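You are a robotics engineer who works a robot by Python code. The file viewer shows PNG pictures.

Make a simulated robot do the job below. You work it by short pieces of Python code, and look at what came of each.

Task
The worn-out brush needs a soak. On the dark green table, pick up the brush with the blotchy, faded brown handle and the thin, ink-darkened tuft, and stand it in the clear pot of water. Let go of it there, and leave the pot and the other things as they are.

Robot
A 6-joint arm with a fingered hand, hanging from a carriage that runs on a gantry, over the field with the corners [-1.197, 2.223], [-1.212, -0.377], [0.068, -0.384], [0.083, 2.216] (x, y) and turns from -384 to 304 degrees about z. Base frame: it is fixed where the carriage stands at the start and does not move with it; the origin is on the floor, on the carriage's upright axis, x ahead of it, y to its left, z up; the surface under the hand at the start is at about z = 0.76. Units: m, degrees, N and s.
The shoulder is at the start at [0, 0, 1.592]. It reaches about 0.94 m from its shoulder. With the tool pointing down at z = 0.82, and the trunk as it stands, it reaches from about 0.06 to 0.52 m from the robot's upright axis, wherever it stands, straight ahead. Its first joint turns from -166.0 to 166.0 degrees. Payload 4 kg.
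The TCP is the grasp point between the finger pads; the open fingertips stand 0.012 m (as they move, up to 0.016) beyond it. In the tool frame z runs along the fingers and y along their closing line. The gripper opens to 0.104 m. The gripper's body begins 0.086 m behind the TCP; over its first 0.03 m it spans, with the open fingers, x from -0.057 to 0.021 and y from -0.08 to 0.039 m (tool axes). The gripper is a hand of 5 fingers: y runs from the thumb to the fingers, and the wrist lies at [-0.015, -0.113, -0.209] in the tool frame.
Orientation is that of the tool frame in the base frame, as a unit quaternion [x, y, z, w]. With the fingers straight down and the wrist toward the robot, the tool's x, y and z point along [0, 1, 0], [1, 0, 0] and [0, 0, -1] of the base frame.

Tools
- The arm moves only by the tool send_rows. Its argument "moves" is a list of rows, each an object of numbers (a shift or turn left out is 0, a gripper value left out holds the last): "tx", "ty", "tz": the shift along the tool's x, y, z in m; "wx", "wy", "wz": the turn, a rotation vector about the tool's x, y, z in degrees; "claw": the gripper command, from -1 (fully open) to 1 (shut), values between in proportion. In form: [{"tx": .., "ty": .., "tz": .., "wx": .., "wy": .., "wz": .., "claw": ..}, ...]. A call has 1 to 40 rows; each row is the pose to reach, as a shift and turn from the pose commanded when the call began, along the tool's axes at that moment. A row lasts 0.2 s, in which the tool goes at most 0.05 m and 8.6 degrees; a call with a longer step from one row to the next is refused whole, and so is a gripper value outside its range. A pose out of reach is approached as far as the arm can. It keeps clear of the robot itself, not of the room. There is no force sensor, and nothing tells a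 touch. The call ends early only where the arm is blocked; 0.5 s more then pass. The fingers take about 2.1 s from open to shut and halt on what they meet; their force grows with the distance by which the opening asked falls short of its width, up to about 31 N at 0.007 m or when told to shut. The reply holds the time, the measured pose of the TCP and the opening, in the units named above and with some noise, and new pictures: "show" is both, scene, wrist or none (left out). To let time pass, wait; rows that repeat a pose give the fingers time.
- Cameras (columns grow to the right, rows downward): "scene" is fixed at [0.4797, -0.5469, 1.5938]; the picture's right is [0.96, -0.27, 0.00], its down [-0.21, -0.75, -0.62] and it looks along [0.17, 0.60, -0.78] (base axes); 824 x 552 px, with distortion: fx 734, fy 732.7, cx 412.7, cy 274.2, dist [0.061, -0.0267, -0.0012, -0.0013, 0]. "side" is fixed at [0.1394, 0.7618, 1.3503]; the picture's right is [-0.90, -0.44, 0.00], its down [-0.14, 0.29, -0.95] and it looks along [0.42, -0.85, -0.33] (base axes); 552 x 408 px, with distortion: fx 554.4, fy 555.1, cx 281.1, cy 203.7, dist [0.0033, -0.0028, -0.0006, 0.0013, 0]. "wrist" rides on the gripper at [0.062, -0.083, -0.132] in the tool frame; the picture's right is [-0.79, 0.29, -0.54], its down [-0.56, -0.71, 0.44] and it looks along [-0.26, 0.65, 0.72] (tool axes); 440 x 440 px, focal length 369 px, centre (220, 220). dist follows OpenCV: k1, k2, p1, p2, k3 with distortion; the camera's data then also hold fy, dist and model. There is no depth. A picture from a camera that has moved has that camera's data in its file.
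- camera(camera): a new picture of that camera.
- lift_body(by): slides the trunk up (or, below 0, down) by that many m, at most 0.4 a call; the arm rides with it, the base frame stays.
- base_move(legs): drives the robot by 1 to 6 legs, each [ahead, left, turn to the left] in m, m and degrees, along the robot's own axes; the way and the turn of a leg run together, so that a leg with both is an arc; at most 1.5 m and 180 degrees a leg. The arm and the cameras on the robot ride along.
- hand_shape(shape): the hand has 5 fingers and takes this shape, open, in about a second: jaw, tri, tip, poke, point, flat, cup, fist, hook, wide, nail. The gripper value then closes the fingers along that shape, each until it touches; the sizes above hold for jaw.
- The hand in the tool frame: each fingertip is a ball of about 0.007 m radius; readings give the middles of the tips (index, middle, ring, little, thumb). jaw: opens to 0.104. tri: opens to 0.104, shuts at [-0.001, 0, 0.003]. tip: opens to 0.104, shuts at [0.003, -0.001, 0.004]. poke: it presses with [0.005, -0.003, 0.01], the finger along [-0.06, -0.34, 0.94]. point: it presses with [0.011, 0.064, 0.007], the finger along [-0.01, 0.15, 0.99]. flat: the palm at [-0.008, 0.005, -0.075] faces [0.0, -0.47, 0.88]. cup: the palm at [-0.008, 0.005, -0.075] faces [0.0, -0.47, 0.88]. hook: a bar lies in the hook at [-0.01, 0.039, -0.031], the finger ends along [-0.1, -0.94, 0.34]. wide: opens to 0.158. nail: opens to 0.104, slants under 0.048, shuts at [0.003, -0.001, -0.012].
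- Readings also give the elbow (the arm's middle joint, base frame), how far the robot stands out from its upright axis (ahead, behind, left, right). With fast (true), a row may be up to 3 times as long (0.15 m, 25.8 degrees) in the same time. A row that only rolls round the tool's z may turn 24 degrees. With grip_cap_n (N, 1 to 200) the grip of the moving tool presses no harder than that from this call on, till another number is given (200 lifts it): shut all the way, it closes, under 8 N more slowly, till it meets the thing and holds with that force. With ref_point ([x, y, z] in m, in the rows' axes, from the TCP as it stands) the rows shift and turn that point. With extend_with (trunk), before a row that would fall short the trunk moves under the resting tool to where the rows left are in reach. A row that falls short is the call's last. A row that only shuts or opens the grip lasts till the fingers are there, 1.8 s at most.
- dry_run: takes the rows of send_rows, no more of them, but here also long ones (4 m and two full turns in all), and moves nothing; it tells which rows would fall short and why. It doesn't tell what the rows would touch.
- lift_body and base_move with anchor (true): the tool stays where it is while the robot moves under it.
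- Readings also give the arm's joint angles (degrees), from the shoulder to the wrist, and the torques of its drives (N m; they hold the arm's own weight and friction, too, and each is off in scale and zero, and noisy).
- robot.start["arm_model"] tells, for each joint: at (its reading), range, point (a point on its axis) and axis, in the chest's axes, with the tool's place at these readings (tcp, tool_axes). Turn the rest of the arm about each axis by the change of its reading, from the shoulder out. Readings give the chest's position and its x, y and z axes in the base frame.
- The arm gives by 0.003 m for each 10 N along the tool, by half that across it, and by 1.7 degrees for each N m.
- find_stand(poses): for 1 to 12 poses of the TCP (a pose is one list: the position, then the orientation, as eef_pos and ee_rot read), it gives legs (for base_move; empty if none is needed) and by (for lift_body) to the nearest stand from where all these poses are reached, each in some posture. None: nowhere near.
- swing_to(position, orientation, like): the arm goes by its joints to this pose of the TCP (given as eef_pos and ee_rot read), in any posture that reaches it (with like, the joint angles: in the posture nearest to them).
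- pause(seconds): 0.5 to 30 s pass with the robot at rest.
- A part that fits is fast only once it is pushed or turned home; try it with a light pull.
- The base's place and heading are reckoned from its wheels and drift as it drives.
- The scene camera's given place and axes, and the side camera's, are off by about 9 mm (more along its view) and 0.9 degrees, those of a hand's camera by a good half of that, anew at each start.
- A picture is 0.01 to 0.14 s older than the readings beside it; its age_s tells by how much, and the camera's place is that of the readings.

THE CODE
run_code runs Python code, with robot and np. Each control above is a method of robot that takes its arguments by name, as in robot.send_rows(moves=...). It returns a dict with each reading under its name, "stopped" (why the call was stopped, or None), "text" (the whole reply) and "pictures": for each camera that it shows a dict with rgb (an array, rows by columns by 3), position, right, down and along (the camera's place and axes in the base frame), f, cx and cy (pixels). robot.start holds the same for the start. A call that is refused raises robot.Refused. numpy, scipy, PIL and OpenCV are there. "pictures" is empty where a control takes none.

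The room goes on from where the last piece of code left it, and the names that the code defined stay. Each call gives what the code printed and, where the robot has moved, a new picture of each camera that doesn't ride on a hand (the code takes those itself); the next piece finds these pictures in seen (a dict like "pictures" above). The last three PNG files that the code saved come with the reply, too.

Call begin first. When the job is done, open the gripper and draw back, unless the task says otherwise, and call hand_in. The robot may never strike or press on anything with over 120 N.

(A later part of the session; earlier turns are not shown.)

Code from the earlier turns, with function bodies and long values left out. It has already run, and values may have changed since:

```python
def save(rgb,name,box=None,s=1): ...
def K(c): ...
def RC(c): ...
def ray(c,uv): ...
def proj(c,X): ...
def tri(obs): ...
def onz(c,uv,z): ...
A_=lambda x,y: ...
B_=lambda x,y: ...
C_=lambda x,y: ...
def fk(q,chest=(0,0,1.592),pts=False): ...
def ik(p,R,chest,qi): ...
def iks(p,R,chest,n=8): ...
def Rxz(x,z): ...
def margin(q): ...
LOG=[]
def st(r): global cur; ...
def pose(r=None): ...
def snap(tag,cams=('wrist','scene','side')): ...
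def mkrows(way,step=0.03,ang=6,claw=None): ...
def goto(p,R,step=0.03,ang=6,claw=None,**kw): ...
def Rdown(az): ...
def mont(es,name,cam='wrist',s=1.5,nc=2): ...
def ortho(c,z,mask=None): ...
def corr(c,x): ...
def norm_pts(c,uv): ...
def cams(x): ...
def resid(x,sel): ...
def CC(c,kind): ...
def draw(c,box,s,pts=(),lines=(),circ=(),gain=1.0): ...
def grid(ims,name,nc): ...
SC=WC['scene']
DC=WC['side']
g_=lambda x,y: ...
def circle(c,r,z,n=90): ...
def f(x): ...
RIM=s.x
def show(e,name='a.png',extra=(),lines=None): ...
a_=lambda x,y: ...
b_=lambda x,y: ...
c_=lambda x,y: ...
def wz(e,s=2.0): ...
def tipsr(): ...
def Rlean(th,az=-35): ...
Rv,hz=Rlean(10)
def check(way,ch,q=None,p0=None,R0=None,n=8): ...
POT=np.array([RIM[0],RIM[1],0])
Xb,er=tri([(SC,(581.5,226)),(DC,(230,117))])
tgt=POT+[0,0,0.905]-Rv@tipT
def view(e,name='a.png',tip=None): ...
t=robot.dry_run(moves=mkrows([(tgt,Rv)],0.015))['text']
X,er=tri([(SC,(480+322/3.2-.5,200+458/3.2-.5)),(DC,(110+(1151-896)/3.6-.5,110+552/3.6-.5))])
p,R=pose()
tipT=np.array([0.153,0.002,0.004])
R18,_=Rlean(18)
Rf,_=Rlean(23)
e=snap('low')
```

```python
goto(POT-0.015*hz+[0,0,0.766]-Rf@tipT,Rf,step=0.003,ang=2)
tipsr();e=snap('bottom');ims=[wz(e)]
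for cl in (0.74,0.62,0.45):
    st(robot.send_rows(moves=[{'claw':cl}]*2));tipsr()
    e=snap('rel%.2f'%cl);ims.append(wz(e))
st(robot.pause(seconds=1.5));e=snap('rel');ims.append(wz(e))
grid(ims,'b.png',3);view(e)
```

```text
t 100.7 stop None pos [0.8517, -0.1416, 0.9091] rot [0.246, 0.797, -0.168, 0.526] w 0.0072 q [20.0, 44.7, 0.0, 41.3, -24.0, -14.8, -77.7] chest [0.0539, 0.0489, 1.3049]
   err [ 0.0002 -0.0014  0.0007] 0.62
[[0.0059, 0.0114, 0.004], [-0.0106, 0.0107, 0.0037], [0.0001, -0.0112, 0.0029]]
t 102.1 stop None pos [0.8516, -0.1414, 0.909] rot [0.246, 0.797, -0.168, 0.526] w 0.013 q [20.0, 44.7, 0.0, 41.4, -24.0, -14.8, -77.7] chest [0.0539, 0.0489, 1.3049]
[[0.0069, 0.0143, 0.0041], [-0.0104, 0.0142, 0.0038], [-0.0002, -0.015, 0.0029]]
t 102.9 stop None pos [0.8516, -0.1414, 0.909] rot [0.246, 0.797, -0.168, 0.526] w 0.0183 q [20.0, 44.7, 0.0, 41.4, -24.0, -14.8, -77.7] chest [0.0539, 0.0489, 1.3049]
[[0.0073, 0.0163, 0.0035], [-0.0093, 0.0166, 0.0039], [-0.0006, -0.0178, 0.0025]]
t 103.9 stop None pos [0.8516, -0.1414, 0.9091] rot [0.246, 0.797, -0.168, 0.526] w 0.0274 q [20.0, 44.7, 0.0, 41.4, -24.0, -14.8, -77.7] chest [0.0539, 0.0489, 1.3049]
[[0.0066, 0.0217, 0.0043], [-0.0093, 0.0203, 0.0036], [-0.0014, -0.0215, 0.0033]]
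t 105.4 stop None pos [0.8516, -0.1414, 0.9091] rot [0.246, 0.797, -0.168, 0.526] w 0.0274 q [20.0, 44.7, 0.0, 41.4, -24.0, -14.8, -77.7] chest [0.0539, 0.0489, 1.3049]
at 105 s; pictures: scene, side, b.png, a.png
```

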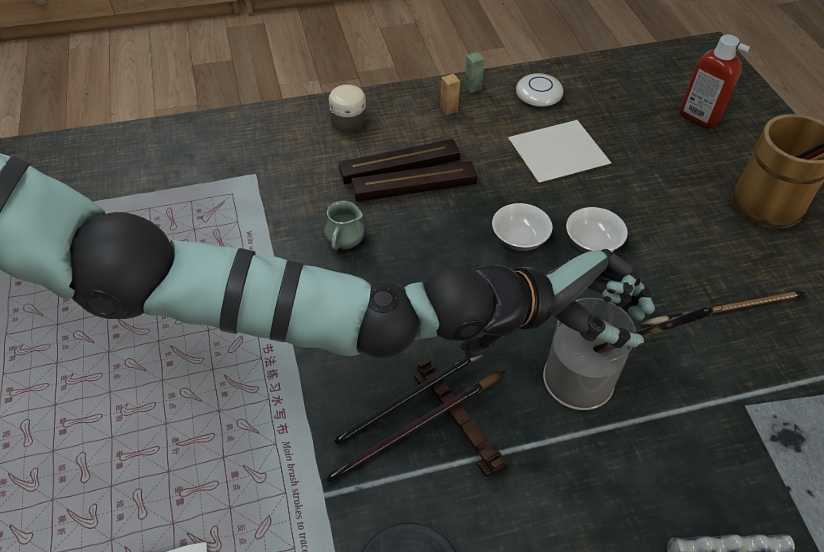

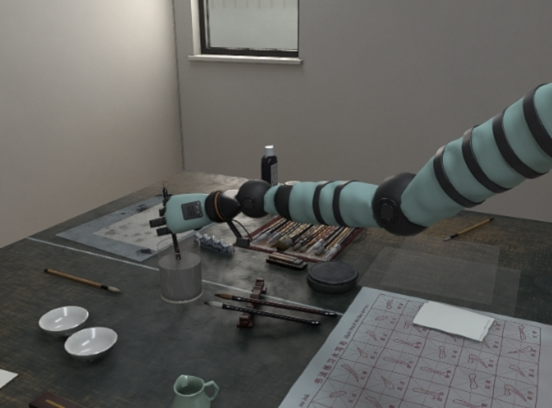

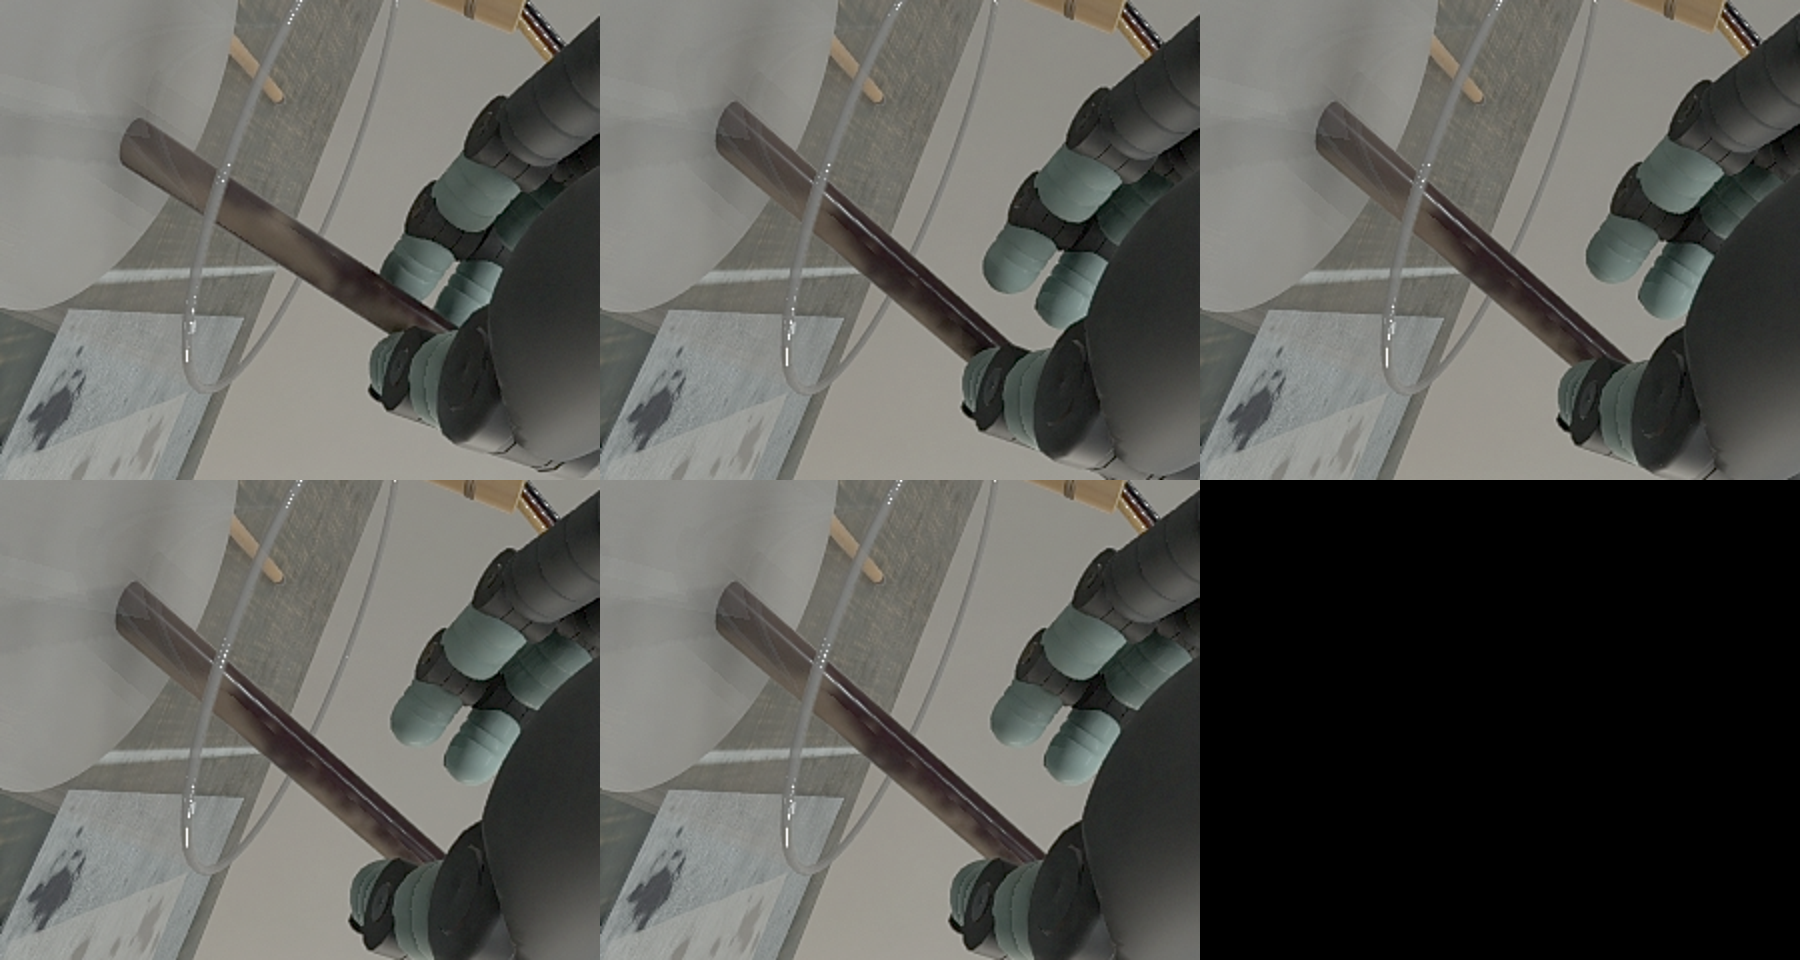

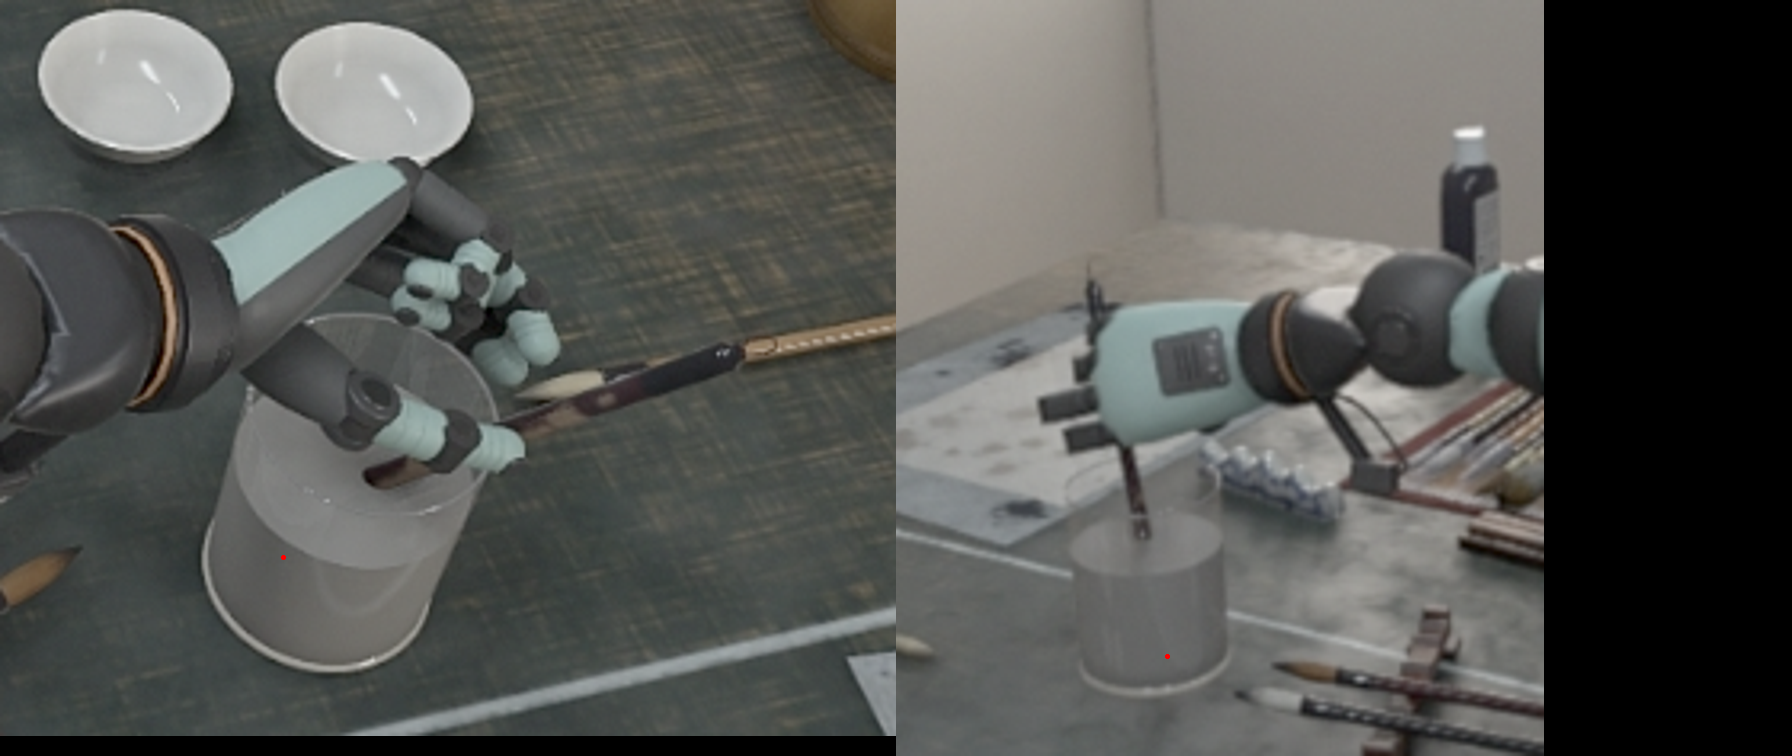

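```python
p,R=pose()
goto(p-0.05*R[:,2]+[0,0,0.008],R,step=0.008)
goto(p-0.15*hz+[0,0,0.12],R,step=0.02)
st(robot.send_rows(moves=[{'claw':-1}]*2,grip_cap_n=200))
st(robot.lift_body(by=0.12))
e1=snap('end1');st(robot.pause(seconds=8));e=snap('end2')
L=[circle(RIM,RIM[3],RIM[2]),circle(RIM,RIM[3],0.759)]
grid([draw(CC(x_['scene'],'scene'),(500,260,760,430),3.4,lines=L,gain=1.5) for x_ in (e1,e)]+[draw(CC(e['side'],'side'),(110,170,290,320),4,gain=1.5),draw(CC(e['wrist'],'wrist'),(0,0,440,440),1.4,gain=1.5)],'a.png',2)
df=np.abs(np.asarray(e['scene']['rgb']).astype(int)-np.asarray(LOG[1]['scene']['rgb']).astype(int)).max(2)
save(np.clip(df*3,0,255),'b.png',None,1.5)
```

```text
t 107.3 stop None pos [0.8133, -0.1147, 0.9367] rot [0.246, 0.797, -0.168, 0.526] w 0.0274 q [19.0, 34.3, 0.0, 65.7, -25.2, -27.5, -71.5] chest [0.054, 0.0489, 1.3049]
   err [-0.0005  0.0004  0.0001] 0.0
t 109.1 stop None pos [0.7286, -0.0557, 1.0274] rot [0.246, 0.797, -0.168, 0.526] w 0.0274 q [16.6, 24.0, 0.0, 100.9, -32.1, -50.0, -57.3] chest [0.0539, 0.0489, 1.3049]
   err [-0.0001 -0.0003 -0.0017] 0.0
t 114.4 stop None pos [0.7285, -0.0557, 1.0274] rot [0.246, 0.797, -0.168, 0.526] w 0.0972 q [16.6, 24.0, 0.0, 100.9, -32.1, -50.0, -57.3] chest [0.0539, 0.0489, 1.3049]
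t 116.5 stop None pos [0.7293, -0.0561, 1.1475] rot [0.248, 0.796, -0.167, 0.526] w 0.0972 q [16.6, 24.2, 0.0, 101.3, -32.4, -50.4, -56.9] chest [0.0545, 0.0485, 1.4205]
t 124.6 stop None pos [0.7293, -0.0565, 1.1479] rot [0.247, 0.796, -0.167, 0.527] w 0.0972 q [16.6, 24.2, 0.0, 101.3, -32.4, -50.5, -56.9] chest [0.0545, 0.0485, 1.4205]
at 125 s; pictures: scene, side, a.png, b.png
```

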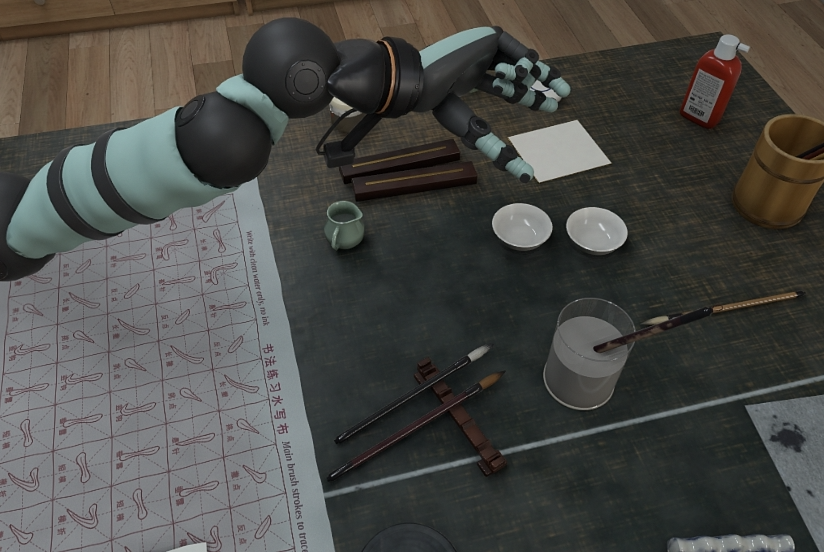

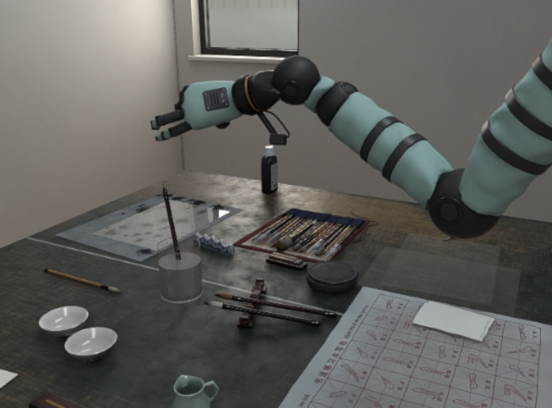

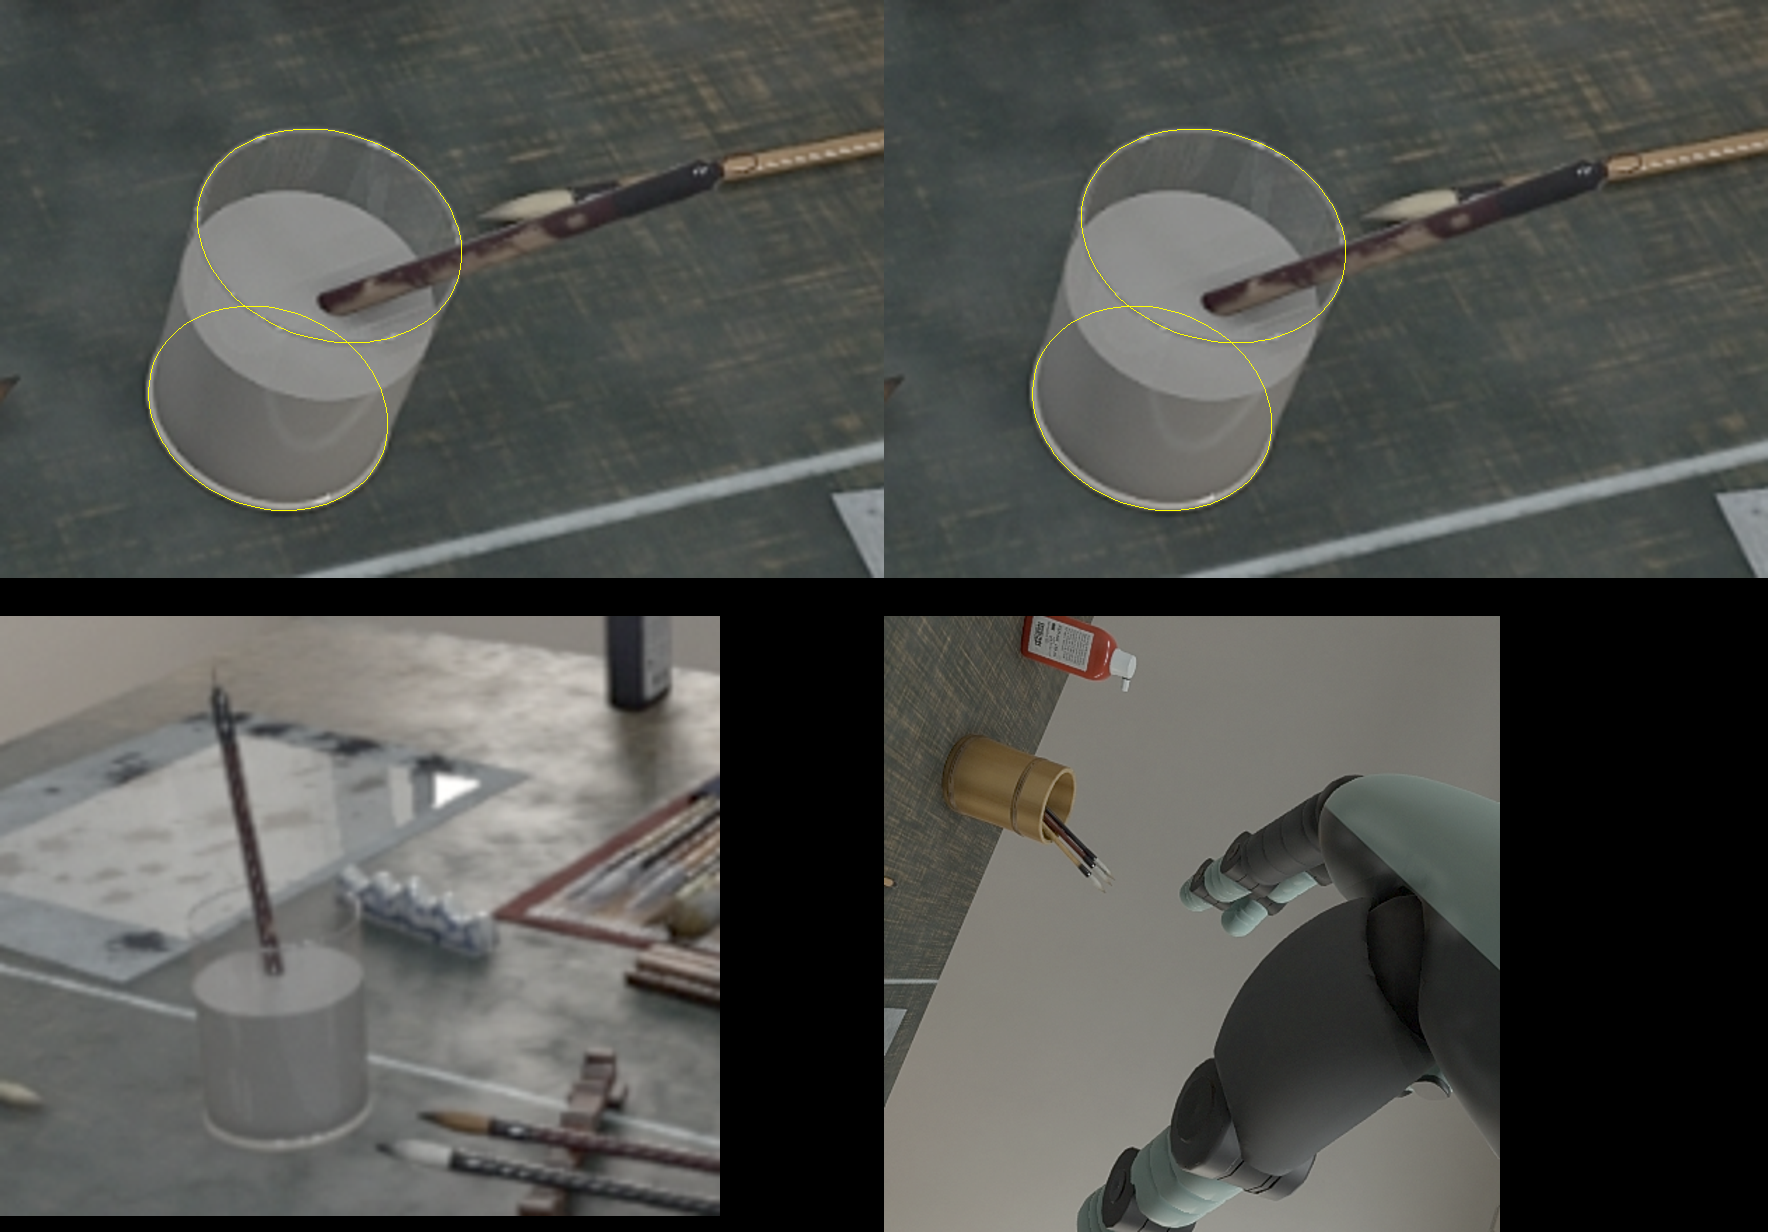

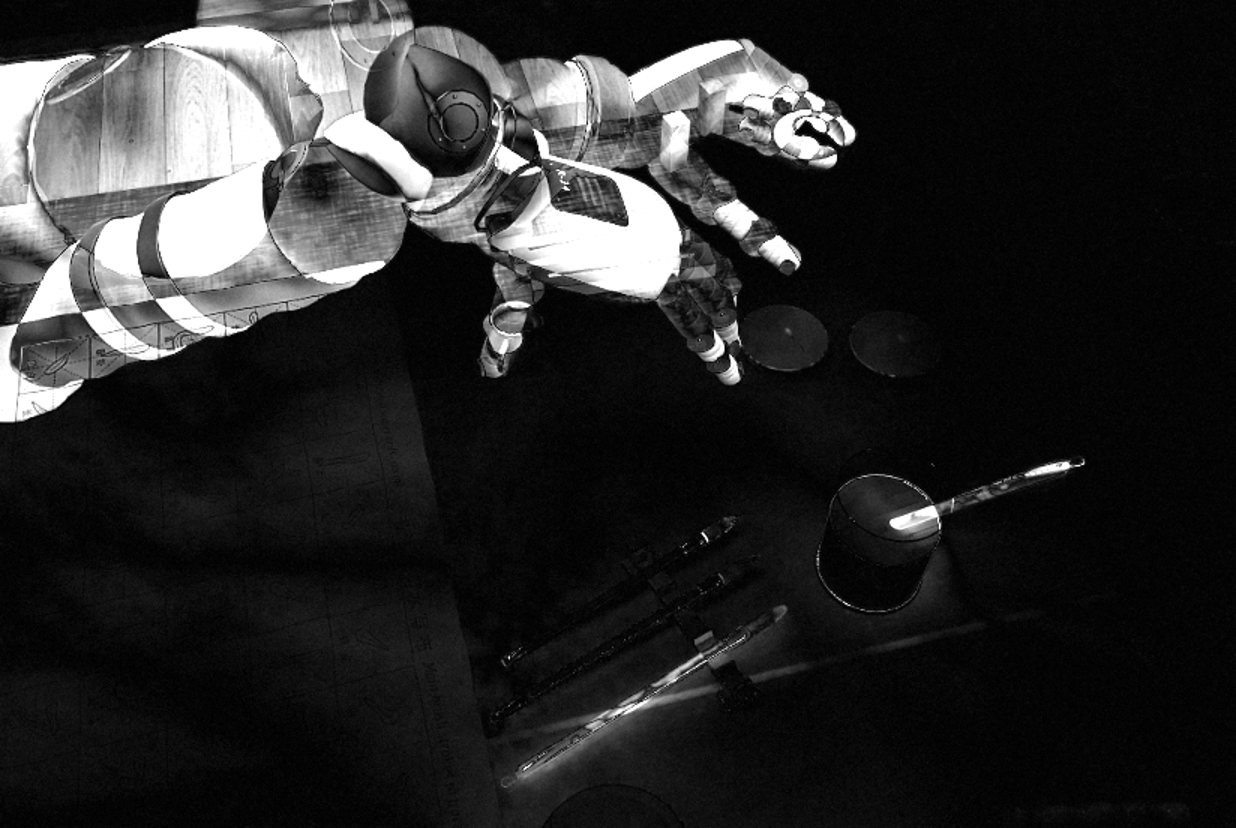

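```python
B,er=tri([(SC,(500+(1603-884)/3.4-.5,260+172/3.4-.5)),(DC,(110+217/4-.5,170+(690-616)/4-.5))]);print(B,er)
Wp,er=tri([(SC,(500+(1215-884)/3.4-.5,260+302/3.4-.5)),(DC,(110+273/4-.5,170+(970-616)/4-.5))]);print(Wp,er)
u=(Wp-B)/np.linalg.norm(Wp-B);tp=B+0.25*u
print('lean',np.degrees(np.arccos(-u[2])),'tip',tp,'r',np.hypot(*(tp[:2]-RIM[:2])))
grid([draw(CC(x_['scene'],'scene'),(320,330,530,490),4,gain=1.5) for x_ in (LOG[1],e)],'a.png',2)
```

```text
[ 0.8983 -0.1801  0.9703] [0.0, 0.0]
[ 0.8263 -0.1207  0.838 ] [0.001, 0.001]
lean 35.20196233811348 tip [ 0.7872 -0.0884  0.7661] r 0.04150402646324267
at 125 s; pictures: a.png
```

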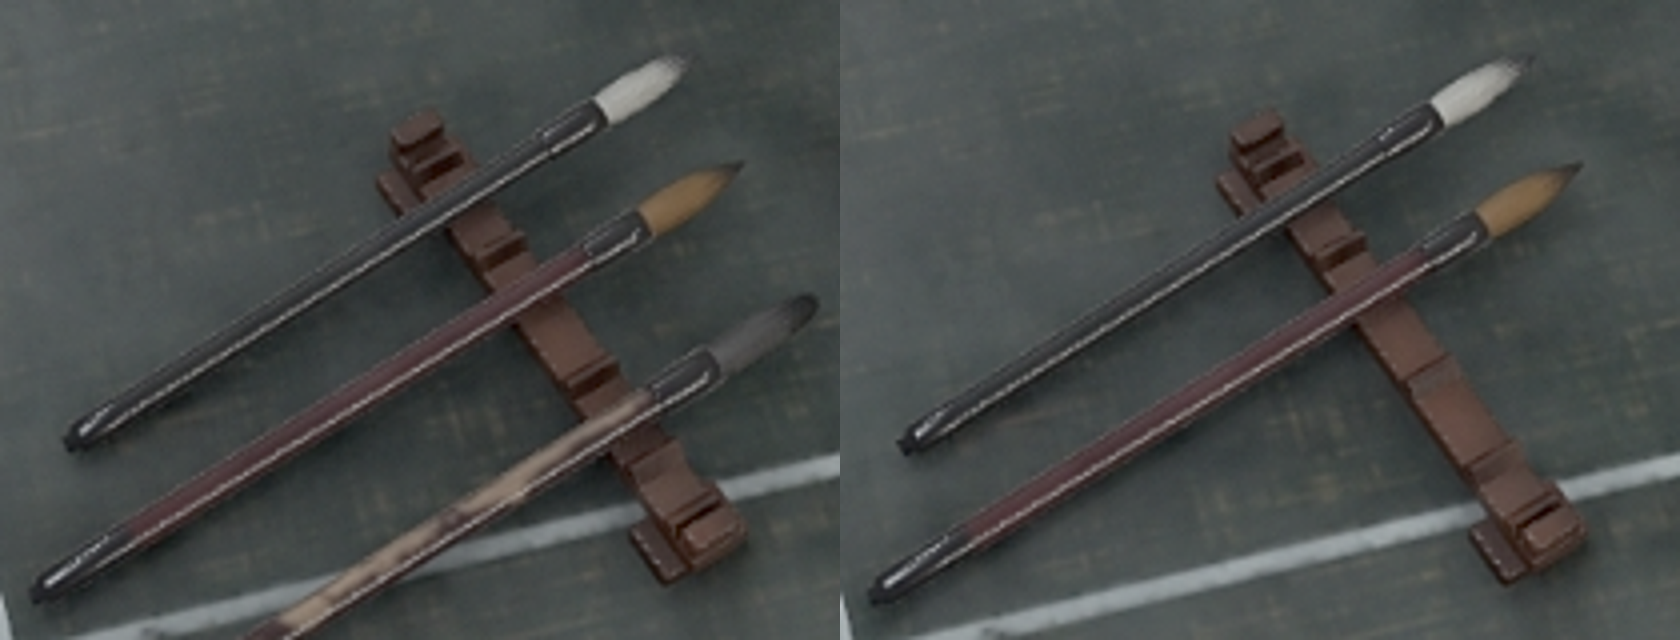

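Request:
hand_in()

```text
Handed in.
```

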